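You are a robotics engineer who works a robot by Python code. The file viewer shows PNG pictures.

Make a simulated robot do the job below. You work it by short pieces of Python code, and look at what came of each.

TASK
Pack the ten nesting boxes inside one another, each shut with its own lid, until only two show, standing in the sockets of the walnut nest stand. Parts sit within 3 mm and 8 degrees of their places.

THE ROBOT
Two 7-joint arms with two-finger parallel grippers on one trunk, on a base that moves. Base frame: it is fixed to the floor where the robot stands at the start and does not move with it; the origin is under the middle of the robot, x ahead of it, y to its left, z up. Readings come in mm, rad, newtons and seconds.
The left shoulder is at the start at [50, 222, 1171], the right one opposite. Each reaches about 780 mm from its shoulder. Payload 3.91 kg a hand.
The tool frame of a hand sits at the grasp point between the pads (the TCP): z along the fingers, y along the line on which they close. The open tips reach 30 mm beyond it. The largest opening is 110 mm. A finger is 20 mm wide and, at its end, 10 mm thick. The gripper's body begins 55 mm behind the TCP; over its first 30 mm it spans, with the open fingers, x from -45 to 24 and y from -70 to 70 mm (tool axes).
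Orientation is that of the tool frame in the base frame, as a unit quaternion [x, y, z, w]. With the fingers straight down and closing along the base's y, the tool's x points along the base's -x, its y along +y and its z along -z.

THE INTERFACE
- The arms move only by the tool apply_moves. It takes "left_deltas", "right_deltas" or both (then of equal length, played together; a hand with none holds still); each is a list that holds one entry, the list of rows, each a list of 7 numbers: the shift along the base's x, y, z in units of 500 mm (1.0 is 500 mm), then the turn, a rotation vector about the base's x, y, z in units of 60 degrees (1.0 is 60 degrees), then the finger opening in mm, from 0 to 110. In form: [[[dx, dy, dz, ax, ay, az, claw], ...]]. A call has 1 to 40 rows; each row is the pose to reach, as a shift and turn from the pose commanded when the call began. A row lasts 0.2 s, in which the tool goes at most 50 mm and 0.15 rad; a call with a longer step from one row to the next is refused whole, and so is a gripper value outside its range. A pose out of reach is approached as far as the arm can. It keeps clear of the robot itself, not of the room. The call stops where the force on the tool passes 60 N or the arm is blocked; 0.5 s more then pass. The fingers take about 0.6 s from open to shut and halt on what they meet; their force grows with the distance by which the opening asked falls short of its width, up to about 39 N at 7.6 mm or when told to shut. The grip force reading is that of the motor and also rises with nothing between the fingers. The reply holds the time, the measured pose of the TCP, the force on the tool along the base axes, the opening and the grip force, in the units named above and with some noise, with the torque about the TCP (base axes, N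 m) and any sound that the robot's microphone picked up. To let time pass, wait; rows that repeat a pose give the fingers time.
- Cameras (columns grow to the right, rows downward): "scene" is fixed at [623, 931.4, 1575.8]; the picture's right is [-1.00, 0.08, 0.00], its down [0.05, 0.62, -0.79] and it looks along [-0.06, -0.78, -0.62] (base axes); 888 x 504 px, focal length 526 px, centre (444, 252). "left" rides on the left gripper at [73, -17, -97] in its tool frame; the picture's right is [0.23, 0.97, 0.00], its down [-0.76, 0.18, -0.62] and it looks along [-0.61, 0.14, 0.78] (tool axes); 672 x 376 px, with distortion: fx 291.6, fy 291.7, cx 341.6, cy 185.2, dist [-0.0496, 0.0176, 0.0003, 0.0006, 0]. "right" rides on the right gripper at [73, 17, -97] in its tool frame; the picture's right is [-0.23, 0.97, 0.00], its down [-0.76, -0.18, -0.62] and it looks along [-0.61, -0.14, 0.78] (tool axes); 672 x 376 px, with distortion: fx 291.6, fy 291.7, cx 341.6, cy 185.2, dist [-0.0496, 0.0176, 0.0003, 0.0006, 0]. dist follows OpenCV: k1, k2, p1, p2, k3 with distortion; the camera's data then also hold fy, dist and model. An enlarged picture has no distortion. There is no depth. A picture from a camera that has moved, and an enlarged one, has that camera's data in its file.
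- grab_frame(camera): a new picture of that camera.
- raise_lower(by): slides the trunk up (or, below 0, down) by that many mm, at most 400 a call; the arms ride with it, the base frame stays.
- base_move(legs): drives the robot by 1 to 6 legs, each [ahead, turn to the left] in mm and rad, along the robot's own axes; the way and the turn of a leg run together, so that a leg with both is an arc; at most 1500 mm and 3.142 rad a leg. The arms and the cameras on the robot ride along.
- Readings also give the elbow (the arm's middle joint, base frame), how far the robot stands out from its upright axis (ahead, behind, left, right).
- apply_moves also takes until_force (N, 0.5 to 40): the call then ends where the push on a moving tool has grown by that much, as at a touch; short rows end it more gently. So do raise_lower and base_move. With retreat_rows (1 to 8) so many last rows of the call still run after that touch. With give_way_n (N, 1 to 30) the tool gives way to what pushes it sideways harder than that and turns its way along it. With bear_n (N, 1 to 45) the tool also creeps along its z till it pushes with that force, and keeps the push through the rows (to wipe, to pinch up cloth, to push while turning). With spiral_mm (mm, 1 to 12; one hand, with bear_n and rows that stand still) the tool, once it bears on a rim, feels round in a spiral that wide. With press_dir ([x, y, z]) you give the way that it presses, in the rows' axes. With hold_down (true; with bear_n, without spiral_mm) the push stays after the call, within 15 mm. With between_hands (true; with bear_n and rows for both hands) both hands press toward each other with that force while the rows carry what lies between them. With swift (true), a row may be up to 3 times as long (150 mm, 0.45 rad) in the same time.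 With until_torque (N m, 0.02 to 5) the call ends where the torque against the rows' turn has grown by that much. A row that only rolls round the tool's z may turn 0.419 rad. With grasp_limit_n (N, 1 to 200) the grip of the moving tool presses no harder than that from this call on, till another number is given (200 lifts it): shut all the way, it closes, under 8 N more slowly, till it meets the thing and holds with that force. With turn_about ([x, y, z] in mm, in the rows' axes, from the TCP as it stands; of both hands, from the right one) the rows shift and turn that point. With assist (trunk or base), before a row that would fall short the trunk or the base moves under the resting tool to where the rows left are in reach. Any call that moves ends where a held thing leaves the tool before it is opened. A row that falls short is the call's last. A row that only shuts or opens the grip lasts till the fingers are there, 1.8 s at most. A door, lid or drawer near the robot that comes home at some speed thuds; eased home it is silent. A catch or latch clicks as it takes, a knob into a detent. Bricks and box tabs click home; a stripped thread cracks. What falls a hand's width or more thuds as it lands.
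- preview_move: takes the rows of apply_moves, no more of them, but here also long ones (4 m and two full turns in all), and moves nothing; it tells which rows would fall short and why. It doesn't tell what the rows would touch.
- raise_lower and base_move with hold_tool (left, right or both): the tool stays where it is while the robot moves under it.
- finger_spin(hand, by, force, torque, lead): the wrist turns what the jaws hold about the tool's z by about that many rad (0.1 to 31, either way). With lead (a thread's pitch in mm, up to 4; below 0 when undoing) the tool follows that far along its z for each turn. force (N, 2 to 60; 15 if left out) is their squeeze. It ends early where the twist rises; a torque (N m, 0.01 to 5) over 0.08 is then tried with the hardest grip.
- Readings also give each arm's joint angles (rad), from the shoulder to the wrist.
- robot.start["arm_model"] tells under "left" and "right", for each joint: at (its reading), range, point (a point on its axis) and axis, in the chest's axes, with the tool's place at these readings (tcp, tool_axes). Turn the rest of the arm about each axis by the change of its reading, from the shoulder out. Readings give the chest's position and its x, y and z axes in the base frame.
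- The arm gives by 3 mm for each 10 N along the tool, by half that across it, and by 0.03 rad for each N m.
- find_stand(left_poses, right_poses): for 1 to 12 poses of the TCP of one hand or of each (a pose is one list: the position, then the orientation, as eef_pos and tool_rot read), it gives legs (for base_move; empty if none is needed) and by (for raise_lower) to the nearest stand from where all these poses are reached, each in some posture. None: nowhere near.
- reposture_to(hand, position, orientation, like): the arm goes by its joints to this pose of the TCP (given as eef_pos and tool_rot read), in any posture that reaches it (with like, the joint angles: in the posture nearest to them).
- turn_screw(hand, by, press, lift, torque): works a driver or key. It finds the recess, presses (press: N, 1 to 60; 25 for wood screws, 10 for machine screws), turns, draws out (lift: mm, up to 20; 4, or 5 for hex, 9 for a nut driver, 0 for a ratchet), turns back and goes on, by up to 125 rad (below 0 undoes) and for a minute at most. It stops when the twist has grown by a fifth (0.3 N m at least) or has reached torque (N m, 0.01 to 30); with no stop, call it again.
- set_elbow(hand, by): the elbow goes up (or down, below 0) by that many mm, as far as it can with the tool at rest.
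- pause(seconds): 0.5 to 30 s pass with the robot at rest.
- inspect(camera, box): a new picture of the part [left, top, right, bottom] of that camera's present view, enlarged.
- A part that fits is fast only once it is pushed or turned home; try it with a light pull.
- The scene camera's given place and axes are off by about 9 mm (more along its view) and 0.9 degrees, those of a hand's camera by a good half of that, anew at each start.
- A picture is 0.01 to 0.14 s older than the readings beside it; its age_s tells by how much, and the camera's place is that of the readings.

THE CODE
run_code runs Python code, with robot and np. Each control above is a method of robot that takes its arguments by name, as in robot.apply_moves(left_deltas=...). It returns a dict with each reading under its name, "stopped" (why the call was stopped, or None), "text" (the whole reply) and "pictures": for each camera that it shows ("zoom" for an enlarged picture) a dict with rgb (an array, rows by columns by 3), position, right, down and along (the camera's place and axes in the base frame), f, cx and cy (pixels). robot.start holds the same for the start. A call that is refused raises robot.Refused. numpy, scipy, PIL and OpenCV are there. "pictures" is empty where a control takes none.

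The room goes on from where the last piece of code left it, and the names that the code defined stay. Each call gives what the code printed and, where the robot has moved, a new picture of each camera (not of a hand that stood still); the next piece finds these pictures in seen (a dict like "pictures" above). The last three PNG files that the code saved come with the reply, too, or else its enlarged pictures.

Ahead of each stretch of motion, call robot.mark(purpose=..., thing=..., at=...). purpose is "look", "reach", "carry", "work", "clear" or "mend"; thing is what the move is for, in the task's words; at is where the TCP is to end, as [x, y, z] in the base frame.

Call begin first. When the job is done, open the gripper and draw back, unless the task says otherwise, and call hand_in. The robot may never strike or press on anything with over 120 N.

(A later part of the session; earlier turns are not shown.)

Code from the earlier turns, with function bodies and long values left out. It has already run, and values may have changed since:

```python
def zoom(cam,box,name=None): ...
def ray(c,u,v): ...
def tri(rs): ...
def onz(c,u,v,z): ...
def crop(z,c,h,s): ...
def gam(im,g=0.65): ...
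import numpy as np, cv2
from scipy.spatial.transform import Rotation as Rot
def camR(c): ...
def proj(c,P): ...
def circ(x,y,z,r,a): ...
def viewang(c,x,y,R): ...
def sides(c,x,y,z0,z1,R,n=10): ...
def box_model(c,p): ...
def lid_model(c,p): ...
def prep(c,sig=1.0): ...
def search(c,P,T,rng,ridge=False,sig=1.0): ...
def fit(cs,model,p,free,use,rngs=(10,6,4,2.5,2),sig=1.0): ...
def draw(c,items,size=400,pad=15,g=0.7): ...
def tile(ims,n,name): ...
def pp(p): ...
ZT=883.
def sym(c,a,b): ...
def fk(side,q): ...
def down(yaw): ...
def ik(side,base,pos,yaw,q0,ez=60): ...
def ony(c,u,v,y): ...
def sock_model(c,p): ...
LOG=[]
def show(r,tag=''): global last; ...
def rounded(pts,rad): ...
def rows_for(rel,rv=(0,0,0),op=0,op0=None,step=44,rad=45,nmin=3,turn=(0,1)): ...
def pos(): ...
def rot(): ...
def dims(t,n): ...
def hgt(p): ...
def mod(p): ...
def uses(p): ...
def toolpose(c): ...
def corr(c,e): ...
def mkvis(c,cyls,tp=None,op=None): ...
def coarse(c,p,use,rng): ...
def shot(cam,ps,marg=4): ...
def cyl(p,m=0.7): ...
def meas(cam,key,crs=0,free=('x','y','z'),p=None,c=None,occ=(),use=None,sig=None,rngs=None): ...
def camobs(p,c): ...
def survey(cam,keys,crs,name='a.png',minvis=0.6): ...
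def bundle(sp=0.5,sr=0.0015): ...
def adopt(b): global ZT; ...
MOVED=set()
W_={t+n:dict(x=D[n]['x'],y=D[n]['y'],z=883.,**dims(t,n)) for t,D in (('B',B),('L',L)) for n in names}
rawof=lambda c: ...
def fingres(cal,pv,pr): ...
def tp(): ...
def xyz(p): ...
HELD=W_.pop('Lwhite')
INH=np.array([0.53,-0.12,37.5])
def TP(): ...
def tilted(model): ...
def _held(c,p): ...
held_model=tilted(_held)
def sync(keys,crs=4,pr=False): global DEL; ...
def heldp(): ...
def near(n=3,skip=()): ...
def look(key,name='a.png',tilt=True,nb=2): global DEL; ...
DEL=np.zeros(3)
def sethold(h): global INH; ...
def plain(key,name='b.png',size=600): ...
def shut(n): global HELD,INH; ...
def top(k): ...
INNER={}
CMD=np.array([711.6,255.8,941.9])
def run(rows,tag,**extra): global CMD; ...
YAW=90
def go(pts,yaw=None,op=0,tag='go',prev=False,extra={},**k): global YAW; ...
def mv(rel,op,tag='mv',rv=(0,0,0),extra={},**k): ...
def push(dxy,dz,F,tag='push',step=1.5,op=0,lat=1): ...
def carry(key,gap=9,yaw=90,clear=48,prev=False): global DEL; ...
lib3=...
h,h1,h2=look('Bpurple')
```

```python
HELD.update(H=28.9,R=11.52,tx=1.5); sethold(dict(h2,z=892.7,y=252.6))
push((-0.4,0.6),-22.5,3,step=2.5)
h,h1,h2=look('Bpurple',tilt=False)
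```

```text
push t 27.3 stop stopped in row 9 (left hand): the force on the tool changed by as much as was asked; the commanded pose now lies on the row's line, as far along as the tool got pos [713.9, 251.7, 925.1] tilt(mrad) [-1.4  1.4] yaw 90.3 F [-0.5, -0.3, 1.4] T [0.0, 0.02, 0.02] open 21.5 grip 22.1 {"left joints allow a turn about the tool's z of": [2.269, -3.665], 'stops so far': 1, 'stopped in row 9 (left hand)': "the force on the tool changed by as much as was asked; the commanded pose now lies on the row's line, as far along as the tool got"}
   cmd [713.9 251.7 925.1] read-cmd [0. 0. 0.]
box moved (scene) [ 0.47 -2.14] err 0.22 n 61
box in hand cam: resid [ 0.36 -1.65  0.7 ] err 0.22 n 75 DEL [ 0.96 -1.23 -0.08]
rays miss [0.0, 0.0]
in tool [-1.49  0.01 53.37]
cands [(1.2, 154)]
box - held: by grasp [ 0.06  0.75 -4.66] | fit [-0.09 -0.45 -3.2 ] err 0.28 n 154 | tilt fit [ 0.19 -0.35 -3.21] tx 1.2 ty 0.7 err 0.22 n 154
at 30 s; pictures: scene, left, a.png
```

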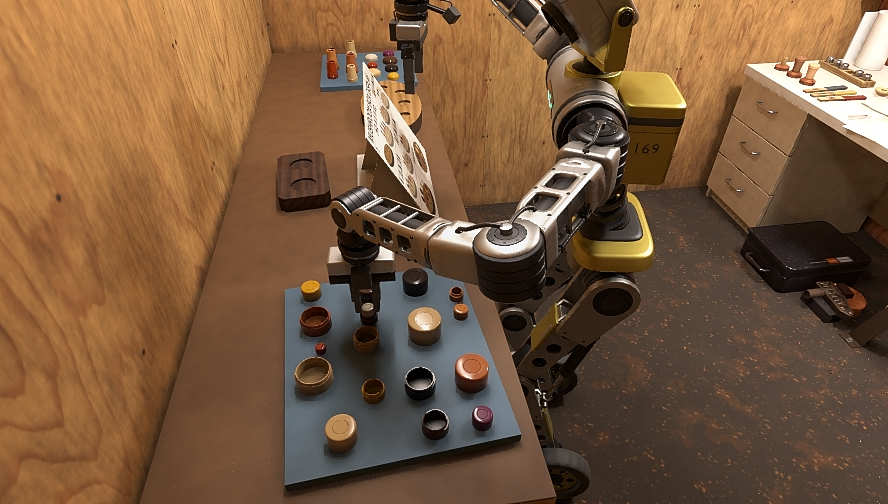

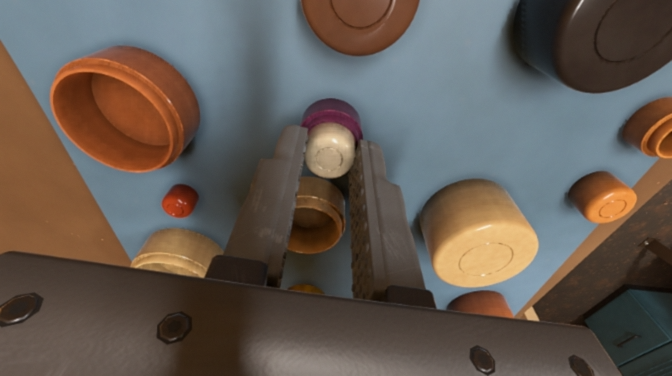

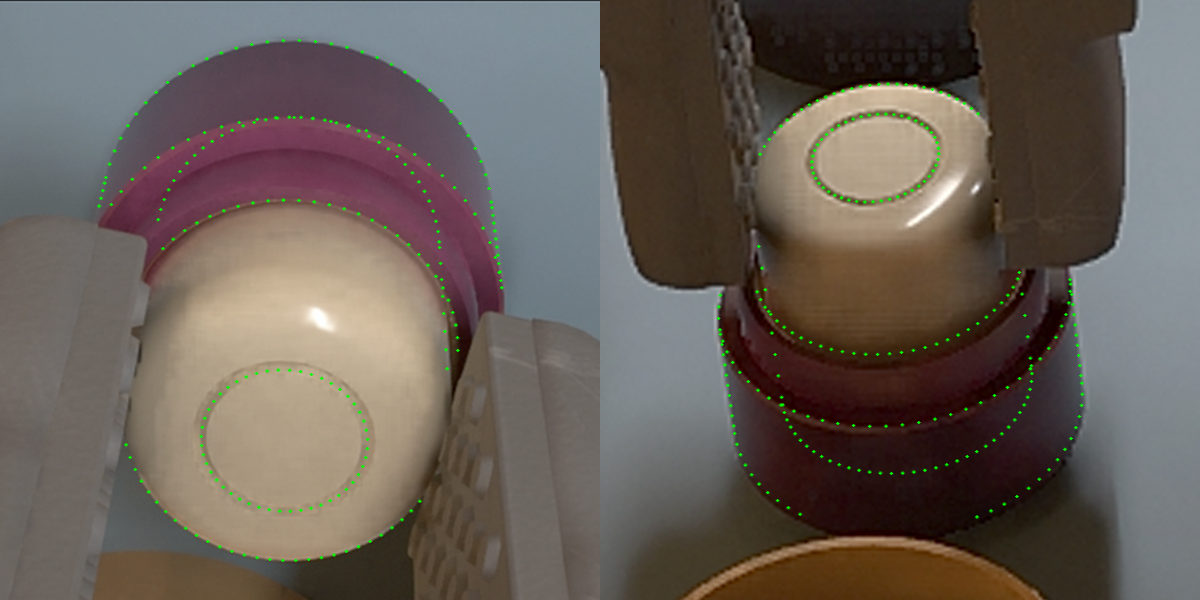

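```python
def run(rows,tag,**extra):
    global CMD
    rows=[[float(x) for x in a] for a in rows]
    r=robot.apply_moves(left_deltas=[rows],**extra); show(r,tag)
    CMD=CMD+np.array(rows[-1][:3])*500
    if r['stopped'] is not None: CMD=np.r_[CMD[:2],pos()[2]] if "row's line" in r['stopped'] else pos()
    print('   cmd',CMD,'read-cmd',pos()-CMD); return r
def show(r,tag=''):
    global last
    last=r; LOG.append((tag,{k:v for k,v in r.items() if k!='pictures'}))
    Rm=Rot.from_quat(r['left_tool_rot']).as_matrix()
    print(tag,'t',r['time_s'],'stop',r['stopped'] and r['stopped'][:75],'pos',r['left_eef_pos'],'tilt',np.round(Rm[:2,2]*1e3,1),'F',r['left_force'],'T',r['left_ft_torque'],'open',r['left_opening'],'grip',r['left_grasp_force'],{k:v for k,v in r.items() if k not in robot.start and not any(s in k for s in ('allow','stop','mean'))})
CMD=np.array([712.0,252.9,924.6])
def release(key,op):
    global HELD
    robot.mark(purpose='clear',thing='shut nesting box',at=list(map(float,CMD)))
    if key[0]=='B': INNER[key]=HELD['H']+2
    r=run([[0,0,0,0,0,0,op]],'open'); HELD=None; return r
def reach(n,depth,op=None,yaw=90,clear=58,z0=0,prev=False):
    global DEL
    q=W_['L'+n]; op=op or 2*q['R']+12; tg=xyz(q)+[0,0,q['H']-depth+30+1.0]; zc=max(ZT+max(clear,z0+12)+30,tg[2]+depth+12)+10
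    if not prev: robot.mark(purpose='reach',thing=f'lid of the {n} nesting box',at=list(map(float,tg)))
    r=go([[CMD[0],CMD[1],zc],[tg[0],tg[1],zc],tg],yaw,op,rad=24,step=42,tag='reach',prev=prev); DEL=np.array([0,0,-1.])
    if prev: return
    m=meas('left','L'+n,4); t,Rm=TP(); v=(xyz(m[0])-t)@Rm; print('lid in tool',v,'depth %.1f'%(30-v[2]+q['H']),'err %.2f n %d'%(m[0]['err'],m[0]['n'])); DEL=DEL+xyz(q)-xyz(m[0]); print('true-cmd',TP()[0]-CMD)
    return v
def grasp(n,F=25):
    global HELD,INH
    r=run([[0,0,0,0,0,0,0]],'grip',grasp_limit_n=F); k='L'+n; MOVED.add(k); q=W_[k]
    assert abs(r['left_opening']-2*q['R']+1)<2
    m=meas('left',k,3,free=('x','y')); HELD=W_.pop(k); sethold(m[0]); print('INH',INH,'err %.2f n %d'%(m[0]['err'],m[0]['n']))
def refind(key,name='b.png'):
    q=W_[key]; occ=[dict(x=q['x'],y=q['y'],z=q['z']+2,R=q['R']-4.6,H=INNER[key]-2)] if key in INNER else []
    m=meas('scene',key,3,occ=occ,free=('x','y'),use=['bot','side','sh'] if occ else None)
    if m is None: print('hidden'); return
    print('refind',key,(xyz(m[0])-xyz(q))[:2],'err %.2f n %d'%(m[0]['err'],m[0]['n']))
    if m[0]['n']>45: q.update(x=m[0]['x'],y=m[0]['y'])
    tile([draw(m[1],[(box_model,m[0],m[2])],500,70)],1,name)
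release('Bpurple',31)
v=reach('purple',13)
refind('Bpurple')
```

```text
open t 30.5 stop None pos [713.9, 251.7, 925.1] tilt [-1.4  1.4] F [0.4, 0.3, -0.2] T [0.0, -0.01, -0.01] open 30.5 grip 0.1 {}
   cmd [712.  252.9 924.6] read-cmd [ 1.9 -1.2  0.5]
reach t 33.4 stop None pos [536.7, 483.0, 908.2] tilt [-1.4  1.4] F [0.5, -0.6, 0.0] T [0.04, 0.0, 0.0] open 43.7 grip 0.1 {}
   cmd [533.32 482.52 909.01] read-cmd [ 3.38  0.48 -0.81]
lid in tool [-0.74  3.44 40.26] depth 11.6 err 0.32 n 128
true-cmd [ 3.48 -0.77  0.41]
refind Bpurple [-0.11  1.12] err 0.11 n 77
at 33 s; pictures: scene, left, b.png
```

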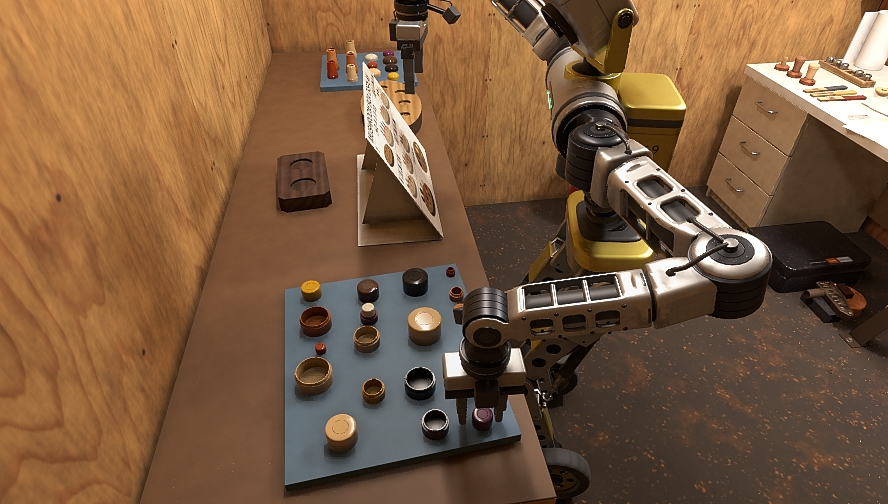

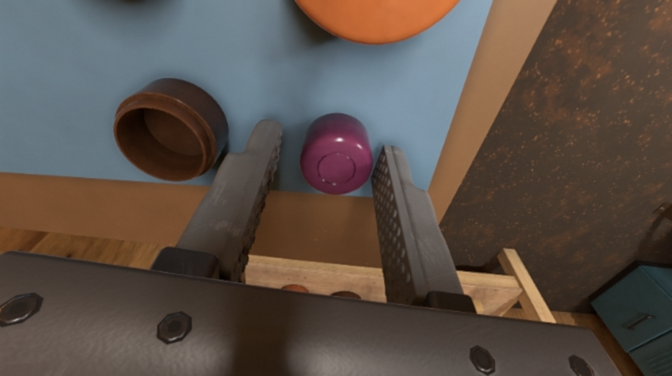

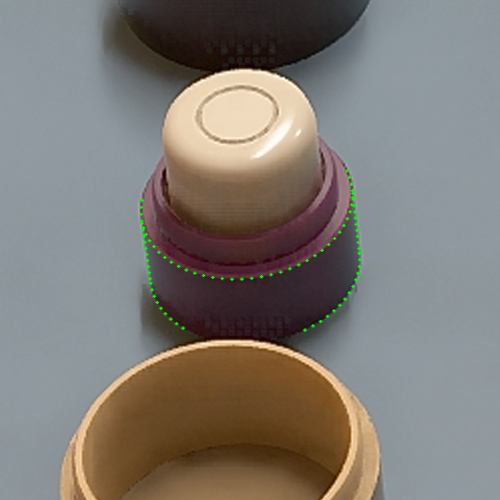

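```python
def rebase(g=0.6):
    global CMD
    CMD=CMD+g*(TP()[0]-CMD)
def inner(key):
    q=W_[key]; return [dict(x=q['x'],y=q['y'],z=q['z']+2,R=q['R']-4.9,H=INNER[key]-2)] if key in INNER else []
lib3=lib3.replace("occ=[dict(heldp(),R=HELD['R']+1)]","occ=[dict(heldp(),R=HELD['R']+1)]+inner(key)").replace("m=meas('left',key,3,occ=[heldp()])","m=meas('left',key,3,occ=[heldp()]+inner(key))").replace("vb=mkvis(c,[cyl(h1,0)]","vb=mkvis(c,[cyl(h1,0)]+[cyl(a) for a in inner(key)]"); exec(lib3)
for k in W_:
    if k[0]=='L': W_[k]['R']+=0.05
def grasp(n,v,depth,F=25):
    global HELD,INH,DEL
    k='L'+n; q=W_[k]; d=TP()[1]@(v-[0,0,30+q['H']-depth]); rows=[]
    if np.abs(d).max()>1.5: rows=[list(d/500)+[0,0,0,2*q['R']+7]]
    else: d=d*0
    r=run(rows+[list(d/500)+[0,0,0,0]],'grip',grasp_limit_n=F); MOVED.add(k)
    assert abs(r['left_opening']-2*q['R']+1)<2
    zt=v[2]+d[2]; t,Rm=TP(); DEL=DEL+[0,0,q['z']+zt-t[2]]
    m=meas('left',k,3,free=('x','y')); HELD=W_.pop(k); sethold(m[0]); print('INH',INH,'err %.2f n %d'%(m[0]['err'],m[0]['n']))
def lidcarry(n,**k):
    q=W_['B'+n]; robot.mark(purpose='carry',thing=f'lid of the {n} nesting box',at=list(map(float,xyz(q)+[0,0,hgt(q)+INH[2]])))
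    carry('B'+n,**k)
rebase()
grasp('purple',v,13)
lidcarry('purple',gap=6)
h,h1,h2=look('Bpurple'); print('true-cmd',TP()[0]-CMD)
```

```text
grip t 34.4 stop None pos [532.2, 481.8, 907.8] tilt [ 0. -0.] F [-0.3, 0.5, 0.8] T [0.0, -0.03, 0.03] open 30.9 grip 23.4 {}
   cmd [531.97 482.78 907.84] read-cmd [ 0.23 -0.98 -0.04]
INH [-1.06  0.03 38.85] err 0.32 n 106
carry t 37.2 stop None pos [714.9, 251.3, 946.6] tilt [ 0. -0.] F [-0.2, -0.5, -0.3] T [-0.01, 0.01, 0.03] open 30.9 grip 23.4 {}
   cmd [714.18 251.15 946.41] read-cmd [0.72 0.15 0.19]
box moved (scene) [ 0.   -0.07] err 0.27 n 108
box in hand cam: resid [ 0.21  0.03 -1.19] err 0.16 n 107 DEL [ 0.13 -0.17 -1.4 ]
rays miss [0.0, 0.0]
in tool [-0.57 -0.09 37.67]
cands [(0.2, 205), (0.2, 205), (0.2, 205)]
box - held: by grasp [ -0.16   0.12 -37.71] | fit [ -0.28   0.61 -38.89] err 0.25 n 202 | tilt fit [ -0.31   0.57 -38.88] tx 0.2 ty -0.1 err 0.28 n 205
true-cmd [ 0.13 -0.21 -0.69]
at 37 s; pictures: scene, left, a.png
```

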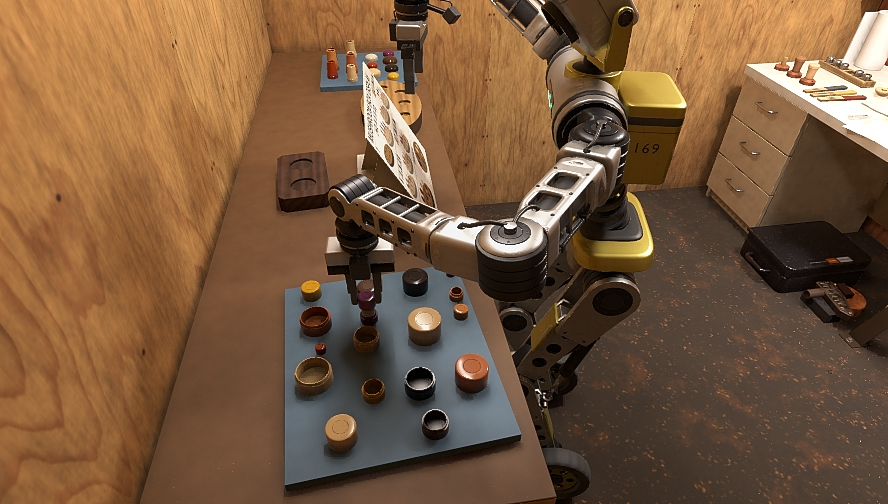

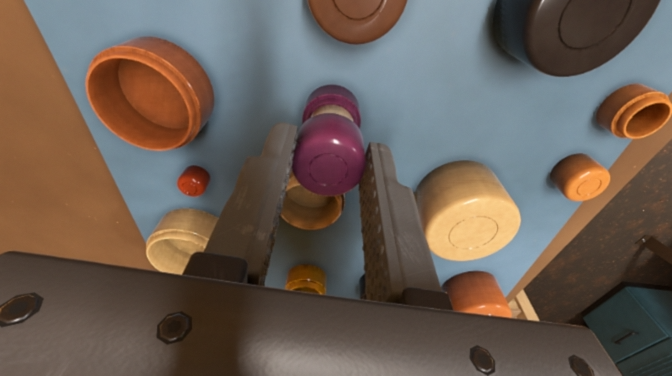

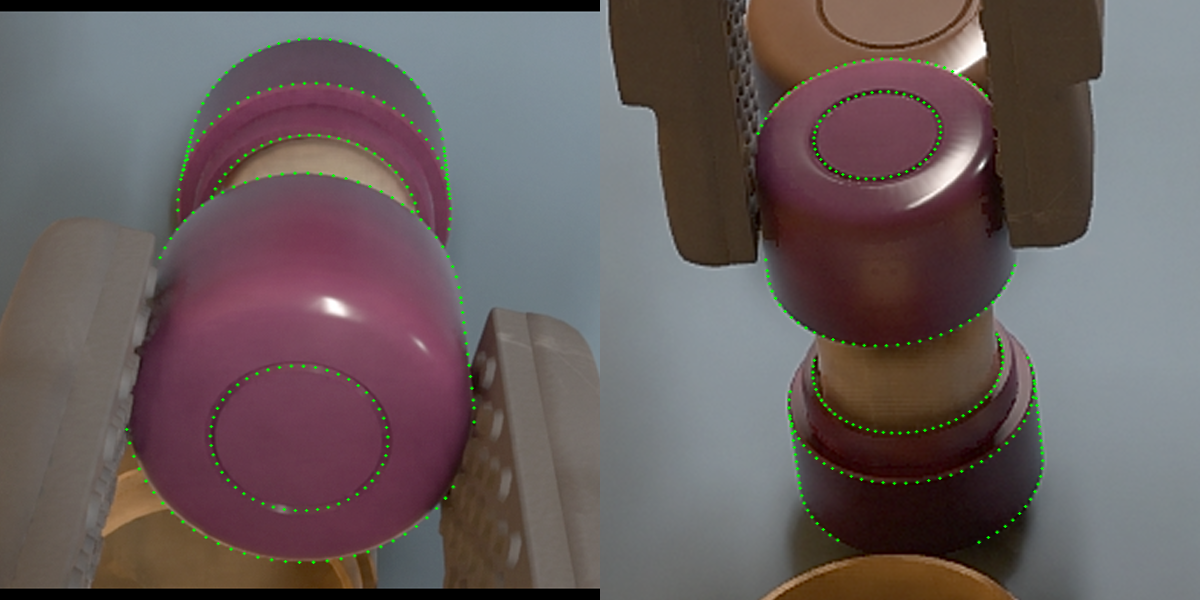

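```python
def approach(key,h,gap=2.2,gain=0.9):
    sethold(h); q=W_[key]; d=xyz(q)-xyz(h); d[2]+=hgt(q)+gap; d[:2]*=gain
    assert np.hypot(*d[:2])<5 and -45<d[2]<0.5,d
    if d[2]<-9: mv([[d[0],d[1],-4],d],0,'near',rad=3,step=9,nmin=3)
    else: mv(d,0,'near',nmin=2)
    return look(key,tilt=False,nb=1)
def press(n,h,F=16,over=6.5):
    sethold(h); q=W_['B'+n]; d=xyz(q)-xyz(h); dz=d[2]+q['hs']+0.5-over
    robot.mark(purpose='work',thing=f'lid of the {n} nesting box',at=list(map(float,CMD+[d[0],d[1],dz+over])))
    r=push(d[:2]*0.7,dz,F,'press',step=2.0)
    return r
h,h1,h2=approach('Bpurple',h2)
if np.hypot(*(xyz(W_['Bpurple'])-xyz(h2))[:2])<0.9:
    r=press('purple',h2)
    h,h1,h2=look('Bpurple',tilt=False,nb=1); plain('Bpurple')
```

```text
near t 38.5 stop None pos [712.9, 252.3, 930.5] tilt [-2.8  2.8] F [0.1, 0.2, -0.9] T [-0.04, 0.01, 0.03] open 30.9 grip 24.1 {}
   cmd [713.9  251.67 929.41] read-cmd [-1.    0.63  1.09]
box moved (scene) [ 0.11 -0.96] err 0.18 n 59
box in hand cam: resid [-0.21 -1.27 -0.03] err 0.13 n 70 DEL [-0.91 -0.8  -0.58]
rays miss [0.0, 0.0]
in tool [-0.87 -0.02 38.57]
cands [(0.1, 211)]
box - held: by grasp [  0.51   0.36 -22.35] | fit [  0.62   0.1  -21.46] err 0.30 n 208 | tilt fit [  0.64   0.07 -21.45] tx 0.1 ty 0.1 err 0.28 n 211
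press t 40.7 stop stopped in row 7 (left hand): the force on the tool changed by as much as w pos [714.3, 251.5, 924.0] tilt [7.1 4.3] F [0.0, 0.9, 3.3] T [0.0, 0.03, -0.02] open 30.9 grip 24.1 {'heard': 'snap'}
   cmd [714.35 251.71 924.  ] read-cmd [-0.05 -0.21  0.  ]
box moved (scene) [0.46 0.21] err 0.11 n 31
box in hand cam: resid [-0.3  -0.12  0.42] err 0.08 n 41 DEL [-0.36  0.85 -0.94]
rays miss [0.0, 0.0]
in tool [-0.56  0.12 38.2 ]
cands [(0.9, 215)]
box - held: by grasp [  0.07   0.06 -14.79] | fit [  0.2    0.4  -15.17] err 0.35 n 196 | tilt fit [  0.11   0.01 -15.33] tx 0.9 ty -0.3 err 0.29 n 215
at 41 s; pictures: scene, left, a.png, b.png
```

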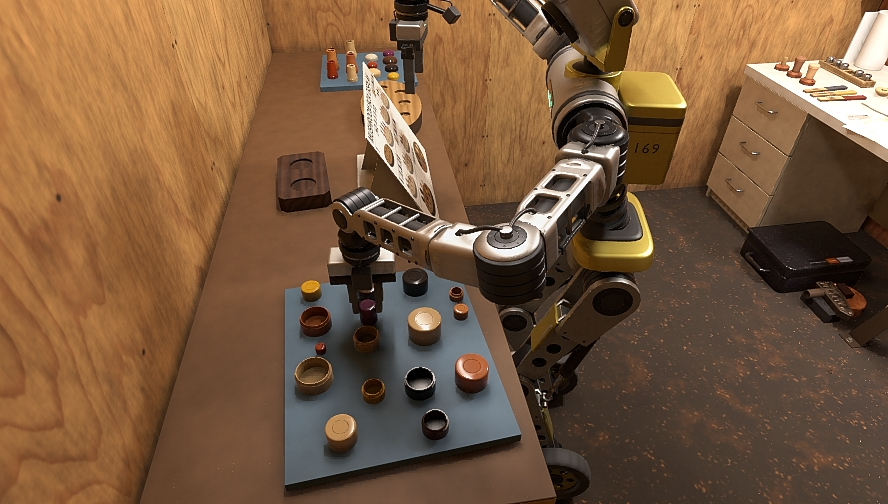

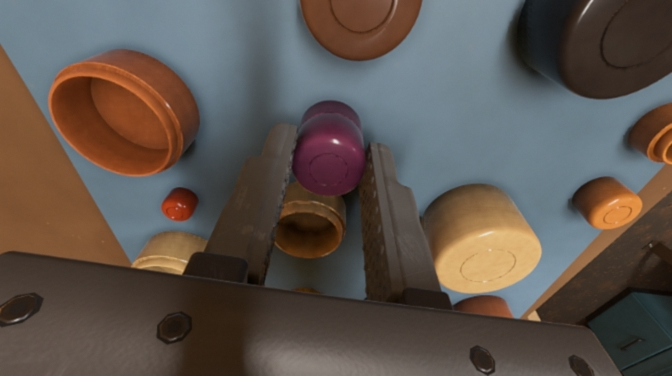

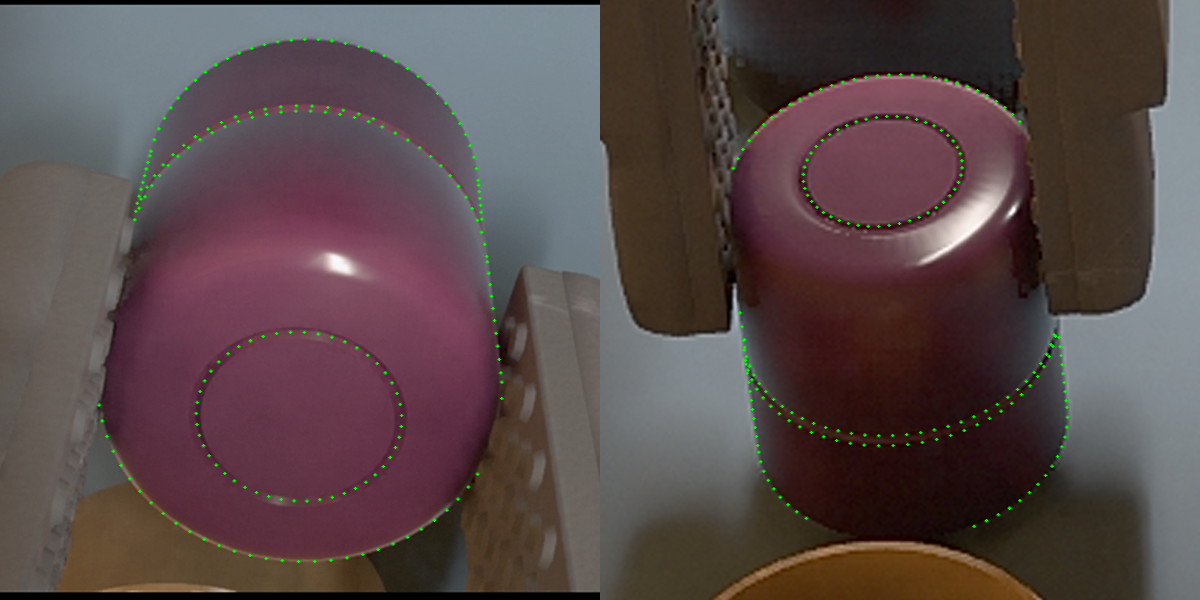

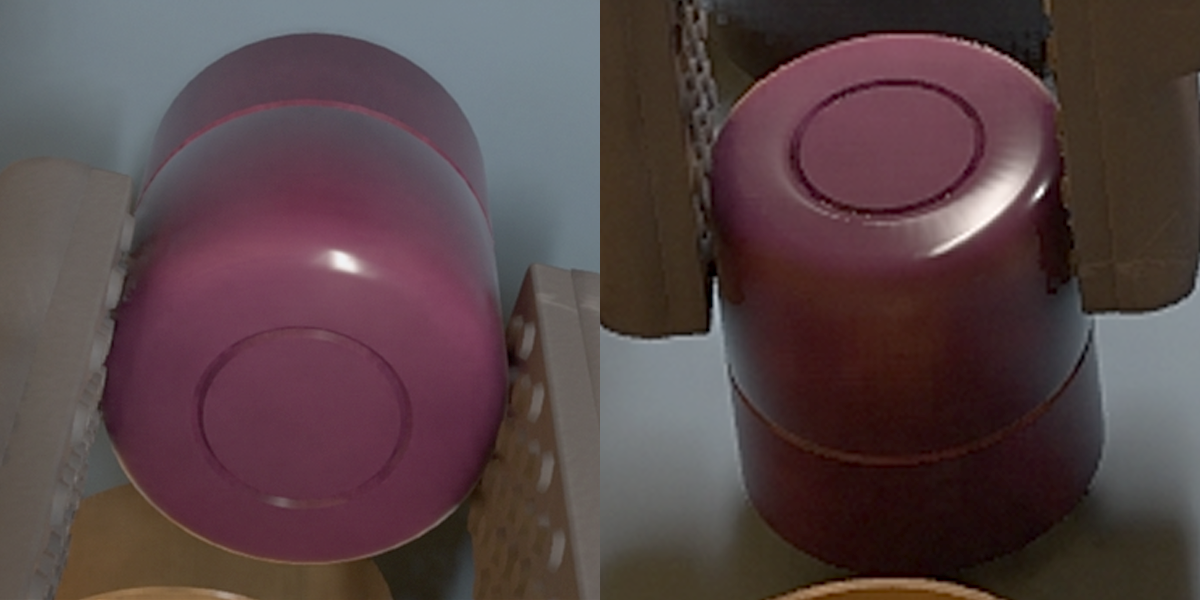

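```python
def shut(n):
    global HELD,INH
    bx=W_.pop('B'+n); MOVED.add('B'+n); s=bx['hs']+0.85; HELD=dict(HELD,H=HELD['H']+s); INH=INH+[0,0,s]
def boxcarry(n,key,**k):
    robot.mark(purpose='carry',thing=f'shut {n} nesting box',at=list(map(float,xyz(W_[key])+[0,0,2+INH[2]])))
    carry(key,**k)
sethold(h1); shut('purple')
boxcarry('purple','Bbrown',gap=7,clear=42)
h,h1,h2=look('Bbrown'); print('true-cmd',TP()[0]-CMD)
print(pp(fit(CS,held_model,h2,['x','y','z','tx','ty','H','R'],['top','bot','side','ring'],(4,3,2,2),1.1))); print(pp(h2))
```

```text
carry t 43.3 stop None pos [603.7, 487.2, 950.0] tilt [-2.8  2.8] F [-0.1, 0.2, -0.3] T [0.03, 0.02, 0.01] open 30.9 grip 23.3 {}
   cmd [605.79 487.46 952.96] read-cmd [-2.09 -0.26 -2.96]
box moved (scene) [ 0.01 -0.22] err 0.18 n 105
box in hand cam: resid [-0.02 -0.36 -0.77] err 0.13 n 118 DEL [-1.45 -0.49 -0.76]
rays miss [0.0, 0.0]
in tool [-0.62 -0.08 53.16]
cands [(0.6, 221), (0.6, 221), (0.6, 221)]
box - held: by grasp [  2.37   0.32 -27.49] | fit [  2.17   0.27 -27.5 ] err 0.45 n 216 | tilt fit [  2.25   0.08 -27.51] tx 0.6 ty 0.2 err 0.23 n 221
true-cmd [-2.34 -0.68 -3.14]
x=603.43 y=487.72 z=896.66 R=16.10 H=36.84 rc=3.00 Rr=8.06 tx=0.56 ty=0.19 err=0.23 n=221.00
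x=603.43 y=487.72 z=896.67 R=16.10 H=36.82 rc=3.00 Rr=8.06 tx=0.57 ty=0.19 err=0.23 n=221.00
at 43 s; pictures: scene, left, a.png
```

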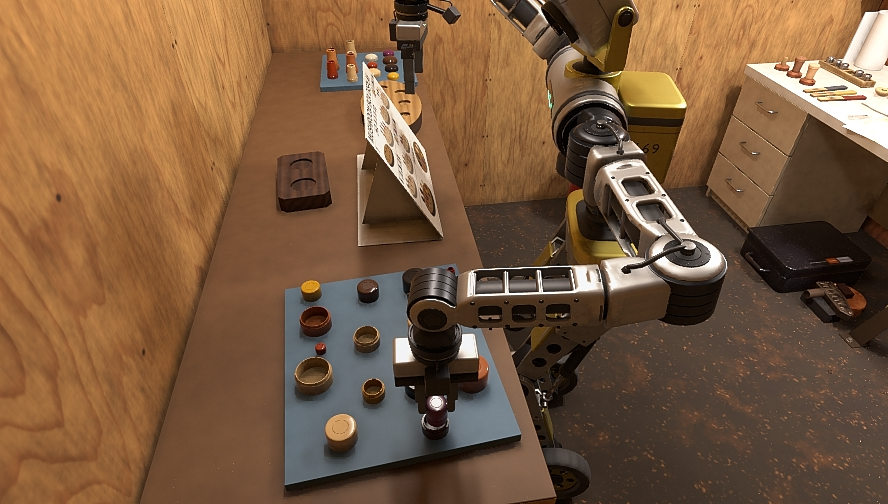

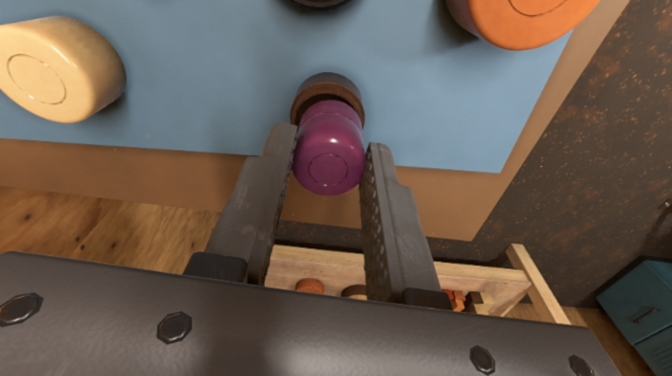

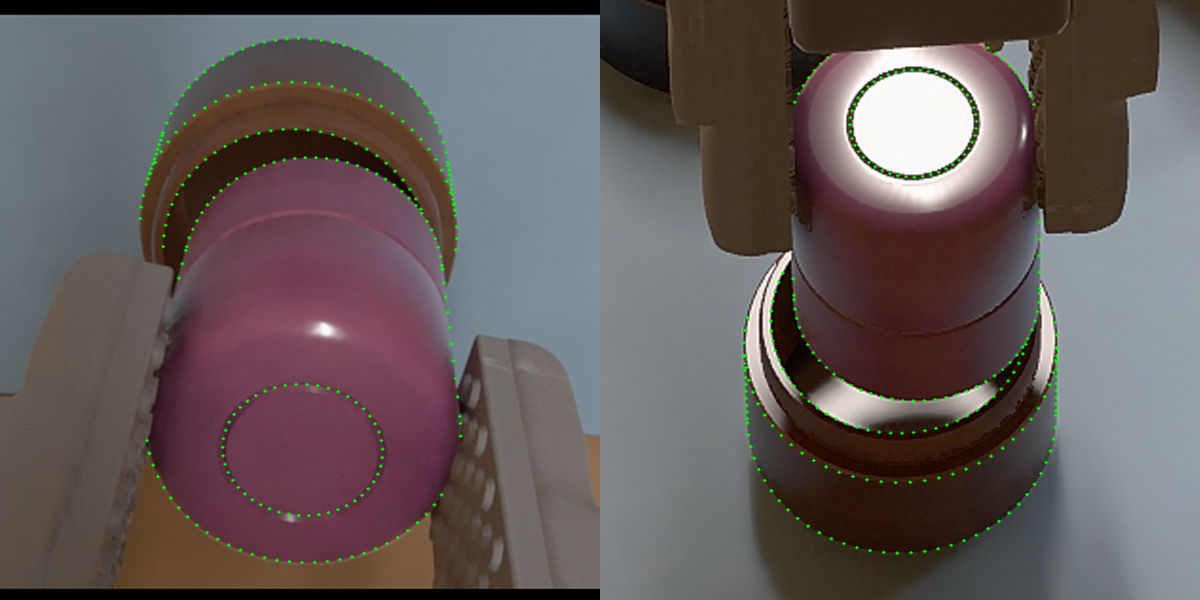

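```python
def off(key,h): return float(np.hypot(*(xyz(W_[key])-xyz(h))[:2]))
def insert(key,h,floor=2.0,F=3.5):
    global DEL
    sethold(h); q=W_[key]; d=xyz(q)-xyz(h); z0=pos()[2]; need=-(d[2]+floor)
    r=push(d[:2]*0.7,-need-1.0,F,'insert',step=3.0)
    sync(near(2,[key])); hz=heldp()['z']-q['z']
    print('needed %.1f went %.1f; bottom over base %.1f'%(need,z0-pos()[2],hz)); return hz-floor
rebase(0.5)
h,h1,h2=approach('Bbrown',h2)
if off('Bbrown',h2)<0.9:
    e=insert('Bbrown',h2); plain('Bbrown')
```

```text
near t 44.1 stop None pos [607.8, 486.9, 948.4] tilt [-1.4  4.2] F [0.3, 0.4, -0.1] T [-0.01, 0.02, -0.01] open 30.9 grip 24.5 {}
   cmd [606.64 487.19 948.2 ] read-cmd [ 1.16 -0.29  0.2 ]
box moved (scene) [0.02 0.01] err 0.19 n 99
box in hand cam: resid [ 0.04 -0.43 -1.01] err 0.12 n 116 DEL [-0.9   0.09 -1.7 ]
rays miss [0.0, 0.0]
in tool [-0.53 -0.09 53.06]
cands [(0.5, 218)]
box - held: by grasp [ -1.51   0.33 -25.58] | fit [ -1.6    0.6  -25.67] err 0.42 n 200 | tilt fit [ -1.46   0.34 -25.62] tx 0.5 ty 0.3 err 0.23 n 218
at 44 s; pictures: scene, left, a.png
```

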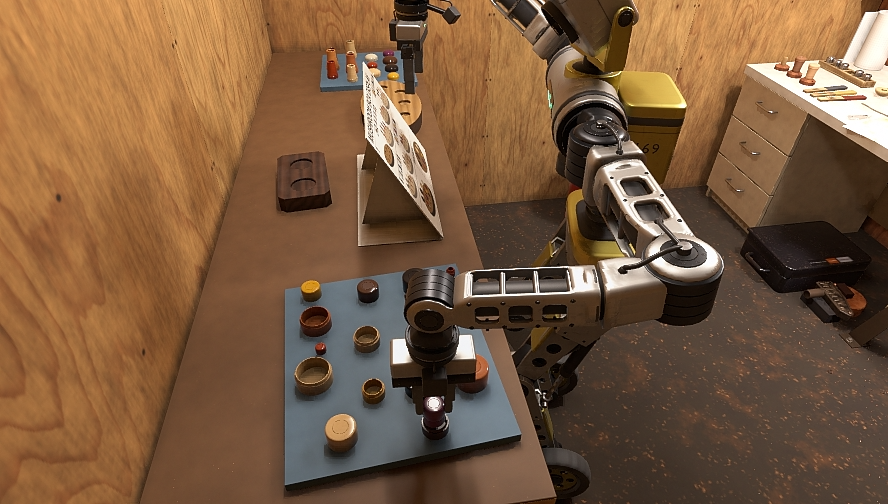

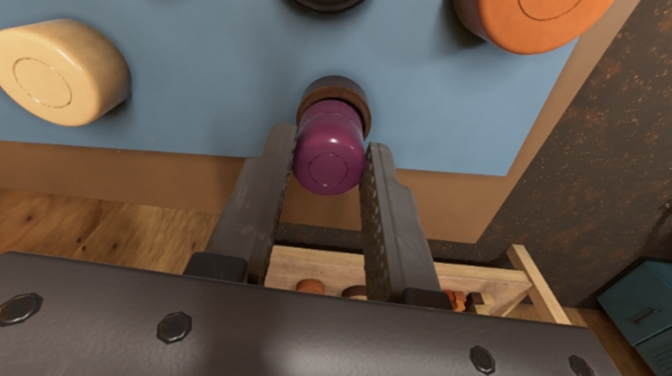

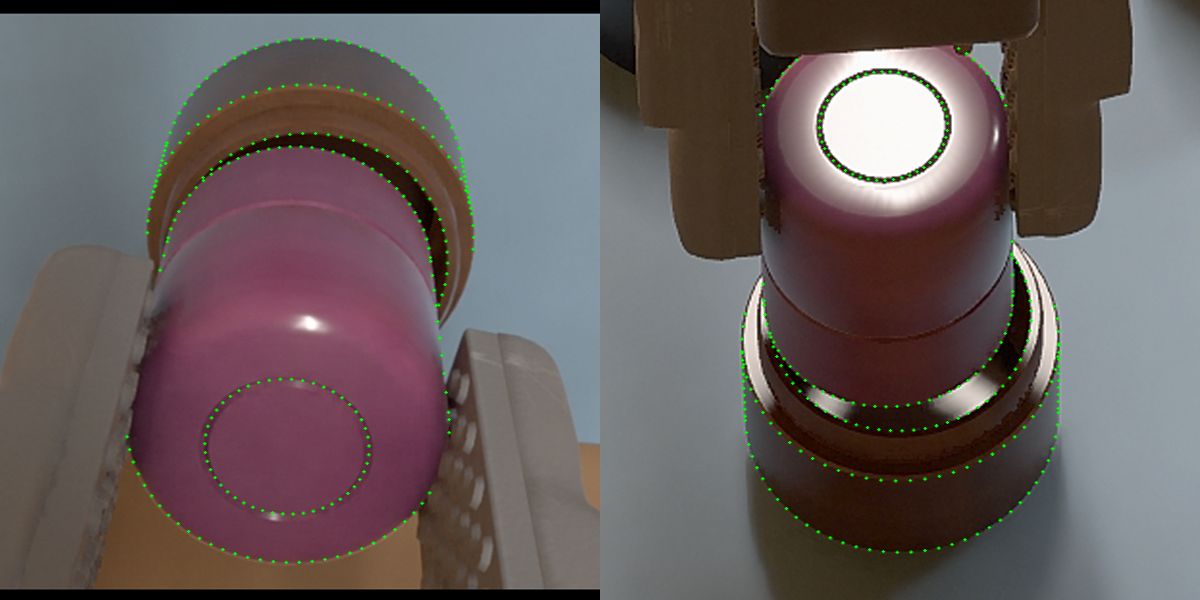

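```python
def insert(key,h,floor=2.0,F=3.5,gain=0.55):
    global DEL
    sethold(h); q=W_[key]; d=xyz(q)-xyz(h); z0=pos()[2]; need=-(d[2]+floor)
    r=push(d[:2]*gain,-need-1.0,F,'insert',step=3.0)
    sync(near(2,[key])); hz=heldp()['z']-q['z']
    print('needed %.1f went %.1f; bottom over base %.1f'%(need,z0-pos()[2],hz)); return hz-floor
e=insert('Bbrown',h2); plain('Bbrown')
for tag,r in LOG[5:]:
    A=np.array(r['chest axes']); print(tag,r['time_s'],r['left_joint angles'],r['chest position'],np.array(r['left_eef_pos'])-(A.T@fk('left',r['left_joint angles'])[0]+r['chest position']))
```

```text
insert t 46.7 stop stopped in row 9 (left hand): the force on the tool changed by as much as w pos [609.2, 486.8, 925.5] tilt [-1.4  4.2] F [0.6, -1.1, 1.7] T [-0.03, 0.03, 0.0] open 30.9 grip 24.2 {}
   cmd [605.84 487.38 925.5 ] read-cmd [ 3.36 -0.58  0.  ]
needed 23.6 went 22.9; bottom over base 3.8
turn 16.1 [1.628, 1.354, -1.635, 1.367, -1.559, 1.569, -1.384] [237.6, 1.1, 1170.6] [0.55 0.37 1.16]
go 17.6 [1.496, 1.091, -1.635, 0.789, -1.504, 1.456, -1.702] [237.7, 1.1, 1170.6] [-0.   -1.79  0.34]
near 18.6 [1.484, 1.093, -1.635, 0.791, -1.501, 1.443, -1.702] [237.6, 1.1, 1170.6] [ 0.52 -1.12  0.13]
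push 20.3 [1.464, 1.094, -1.634, 0.794, -1.499, 1.424, -1.696] [237.1, 0.8, 1170.7] [ 0.68 -2.95  1.73]
push 21.4 [1.456, 1.087, -1.632, 0.782, -1.494, 1.417, -1.703] [236.7, -1.5, 1172.0] [ 1.06  1.32 -1.04]
carry 23.8 [1.552, 1.182, -1.677, 1.817, -1.609, 1.457, -0.759] [238.1, 0.2, 1171.7] [-1.59  0.55 -2.04]
over 24.7 [1.557, 1.171, -1.67, 1.815, -1.604, 1.466, -0.74] [238.3, 0.2, 1171.6] [-0.15  0.17 -0.05]
push 27.3 [1.515, 1.162, -1.684, 1.806, -1.632, 1.417, -0.738] [238.2, 0.2, 1171.6] [-0.93  0.63 -1.18]
open 30.5 [1.515, 1.162, -1.684, 1.806, -1.632, 1.417, -0.737] [238.3, 0.3, 1171.6] [-1.01  0.53 -1.11]
reach 33.4 [1.518, 2.046, -1.785, 1.998, -1.662, 1.325, -1.426] [238.9, -0.0, 1168.6] [-0.86  0.96 -0.18]
grip 34.4 [1.515, 2.058, -1.789, 2.007, -1.665, 1.318, -1.429] [239.0, -0.0, 1168.6] [-1.83 -0.07  0.63]
carry 37.2 [1.527, 1.171, -1.634, 1.819, -1.613, 1.477, -0.738] [237.8, -0.5, 1170.7] [1.32 0.99 1.51]
near 38.5 [1.494, 1.168, -1.648, 1.813, -1.637, 1.438, -0.737] [237.8, -0.5, 1170.7] [-0.06  1.16  2.07]
press 40.7 [1.475, 1.164, -1.648, 1.812, -1.656, 1.419, -0.731] [237.7, -0.6, 1170.6] [0.56 1.26 2.7 ]
carry 43.3 [1.534, 1.845, -1.646, 1.812, -1.59, 1.463, -1.422] [237.8, -0.5, 1170.5] [0.28 1.02 0.64]
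near 44.1 [1.531, 1.833, -1.649, 1.799, -1.588, 1.454, -1.421] [237.8, -0.5, 1170.5] [0.49 0.7  0.8 ]
insert 46.7 [1.494, 1.817, -1.696, 1.785, -1.597, 1.374, -1.419] [237.7, -0.6, 1170.5] [1.7  0.57 0.78]
at 47 s; pictures: scene, left, b.png
```

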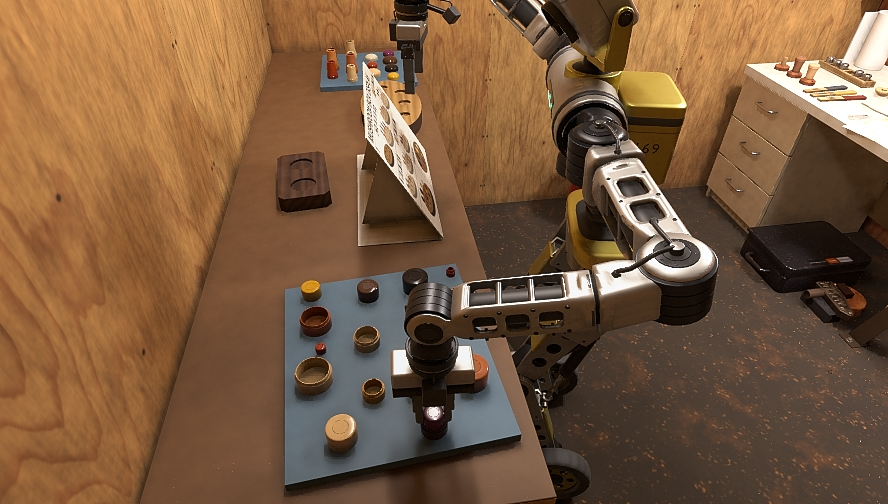

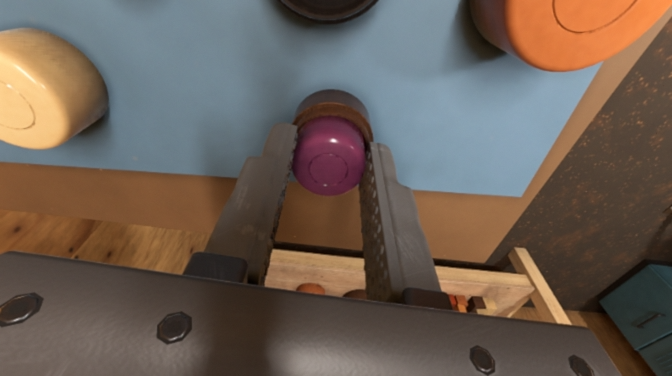

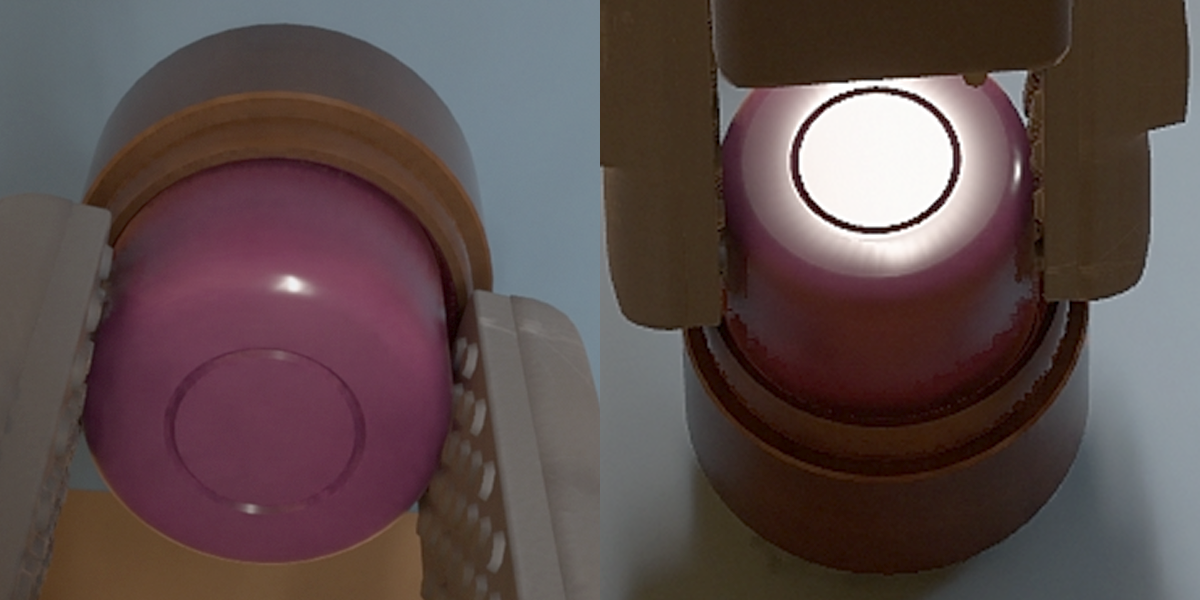

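```python
rebase(0.5)
release('Bbrown',41)
v=reach('brown',17); refind('Bbrown')
rebase(0.5)
grasp('brown',v,17)
lidcarry('brown',gap=6)
h,h1,h2=look('Bbrown'); print('true-cmd',TP()[0]-CMD)
```

```text
open t 47.2 stop None pos [609.2, 486.7, 925.4] tilt [-2.8  2.8] F [0.2, 0.4, 0.0] T [0.02, -0.03, 0.03] open 40.8 grip 0.0 {}
   cmd [607.66 487.04 925.76] read-cmd [ 1.54 -0.34 -0.36]
reach t 50.0 stop None pos [718.1, 189.3, 909.7] tilt [-2.8  2.8] F [0.3, -0.8, 0.5] T [-0.05, 0.01, -0.01] open 53.8 grip 0.0 {}
   cmd [717.53 188.56 910.44] read-cmd [ 0.57  0.74 -0.74]
lid in tool [-0.9  -1.09 42.33] depth 14.9 err 0.23 n 125
true-cmd [-0.99 -0.94  1.05]
refind Bbrown [ 1.68 -0.32] err 0.15 n 87
grip t 51.0 stop None pos [716.2, 189.1, 907.8] tilt [-2.8  2.8] F [-0.4, 0.2, -0.7] T [0.01, -0.01, -0.01] open 40.7 grip 22.4 {}
   cmd [718.12 189.   908.91] read-cmd [-1.92  0.1  -1.11]
INH [ 0.28  0.06 40.27] err 0.80 n 70
carry t 53.7 stop None pos [607.5, 488.1, 956.4] tilt [-2.8  2.8] F [-0.3, 0.8, -0.9] T [0.0, 0.0, 0.02] open 40.7 grip 23.1 {}
   cmd [607.44 487.77 955.75] read-cmd [0.06 0.33 0.65]
box moved (scene) [0. 0.] err 0.25 n 105
box in hand cam: resid [ 0.07 -0.08 -0.79] err 0.13 n 118 DEL [-0.75  0.99 -0.52]
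rays miss [0.0, 0.0]
in tool [ 1.13 -0.1  38.64]
cands [(0.4, 187), (0.4, 187), (0.4, 187)]
box - held: by grasp [  0.31  -0.3  -46.48] | fit [  0.14   0.55 -48.12] err 0.37 n 182 | tilt fit [  0.17   0.43 -48.07] tx 0.4 ty 0.1 err 0.33 n 187
true-cmd [-0.31  0.28  0.16]
at 54 s; pictures: scene, left, b.png, a.png
```

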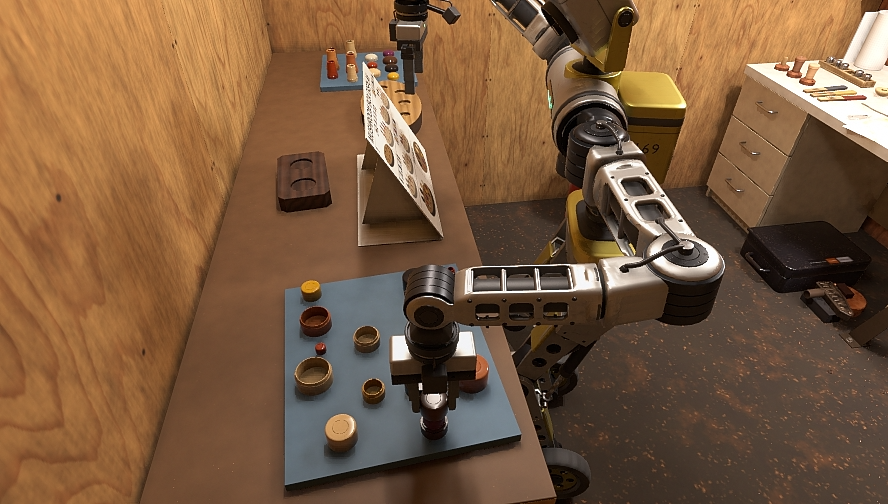

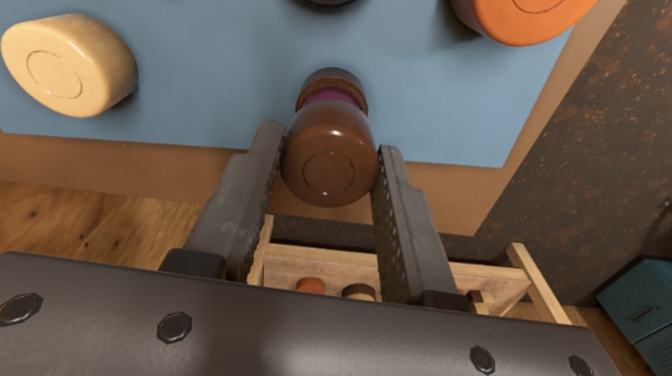

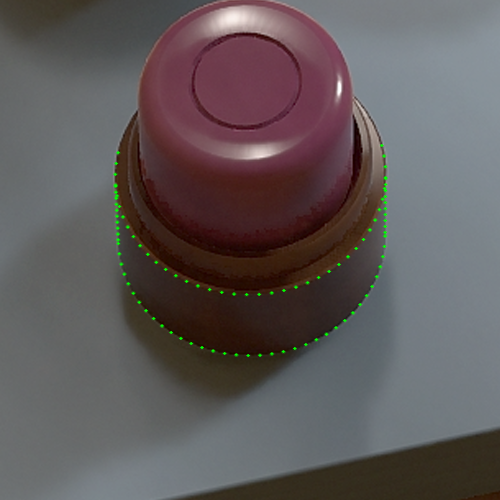

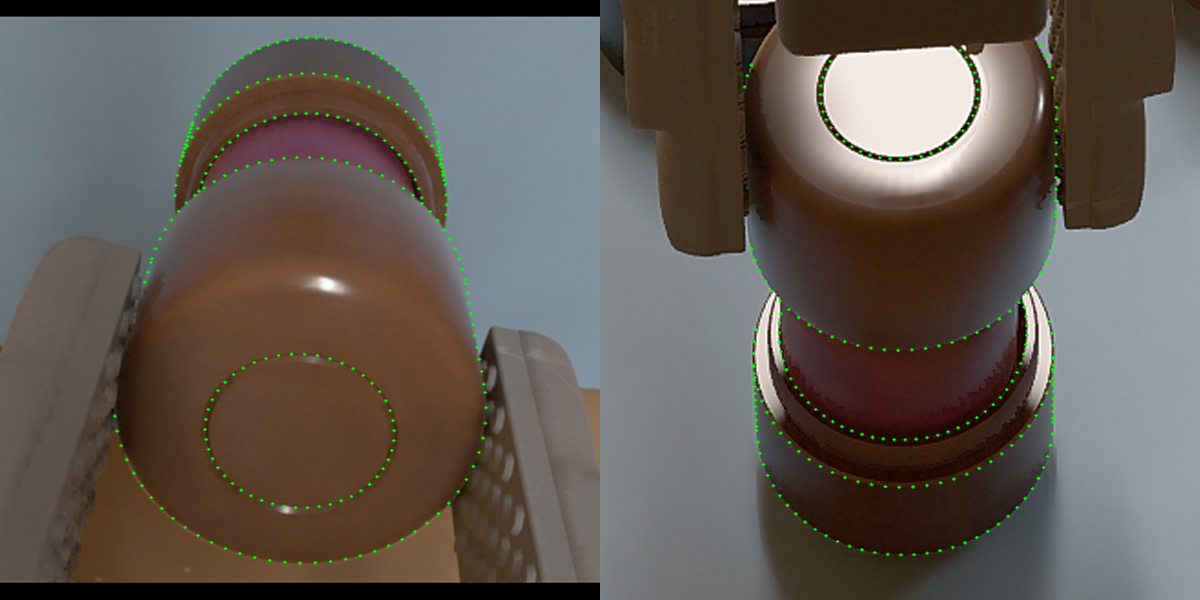

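```python
h,h1,h2=approach('Bbrown',h2,gain=0.7)
if off('Bbrown',h2)<1.3:
    r=press('brown',h2)
    h,h1,h2=look('Bbrown',tilt=False,nb=1); plain('Bbrown')
```

```text
near t 55.0 stop None pos [605.7, 488.7, 932.4] tilt [-2.8  5.7] F [0.8, -0.3, 1.2] T [0.02, -0.01, 0.02] open 40.8 grip 22.8 {}
   cmd [607.56 488.07 932.01] read-cmd [-1.86  0.63  0.39]
box moved (scene) [-0.32 -0.29] err 0.12 n 56
box in hand cam: resid [-0.05 -1.85 -0.13] err 0.12 n 79 DEL [-0.8  -0.86 -0.66]
rays miss [0.4, 0.4]
in tool [-1.08 -0.13 41.1 ]
cands [(-0.8, 104)]
box - held: by grasp [  0.47  -0.4  -24.15] | fit [  0.43  -2.49 -21.75] err 0.56 n 86 | tilt fit [ -0.28  -2.35 -21.92] tx -0.8 ty -2.0 err 0.46 n 104
at 55 s; pictures: scene, left, a.png
```

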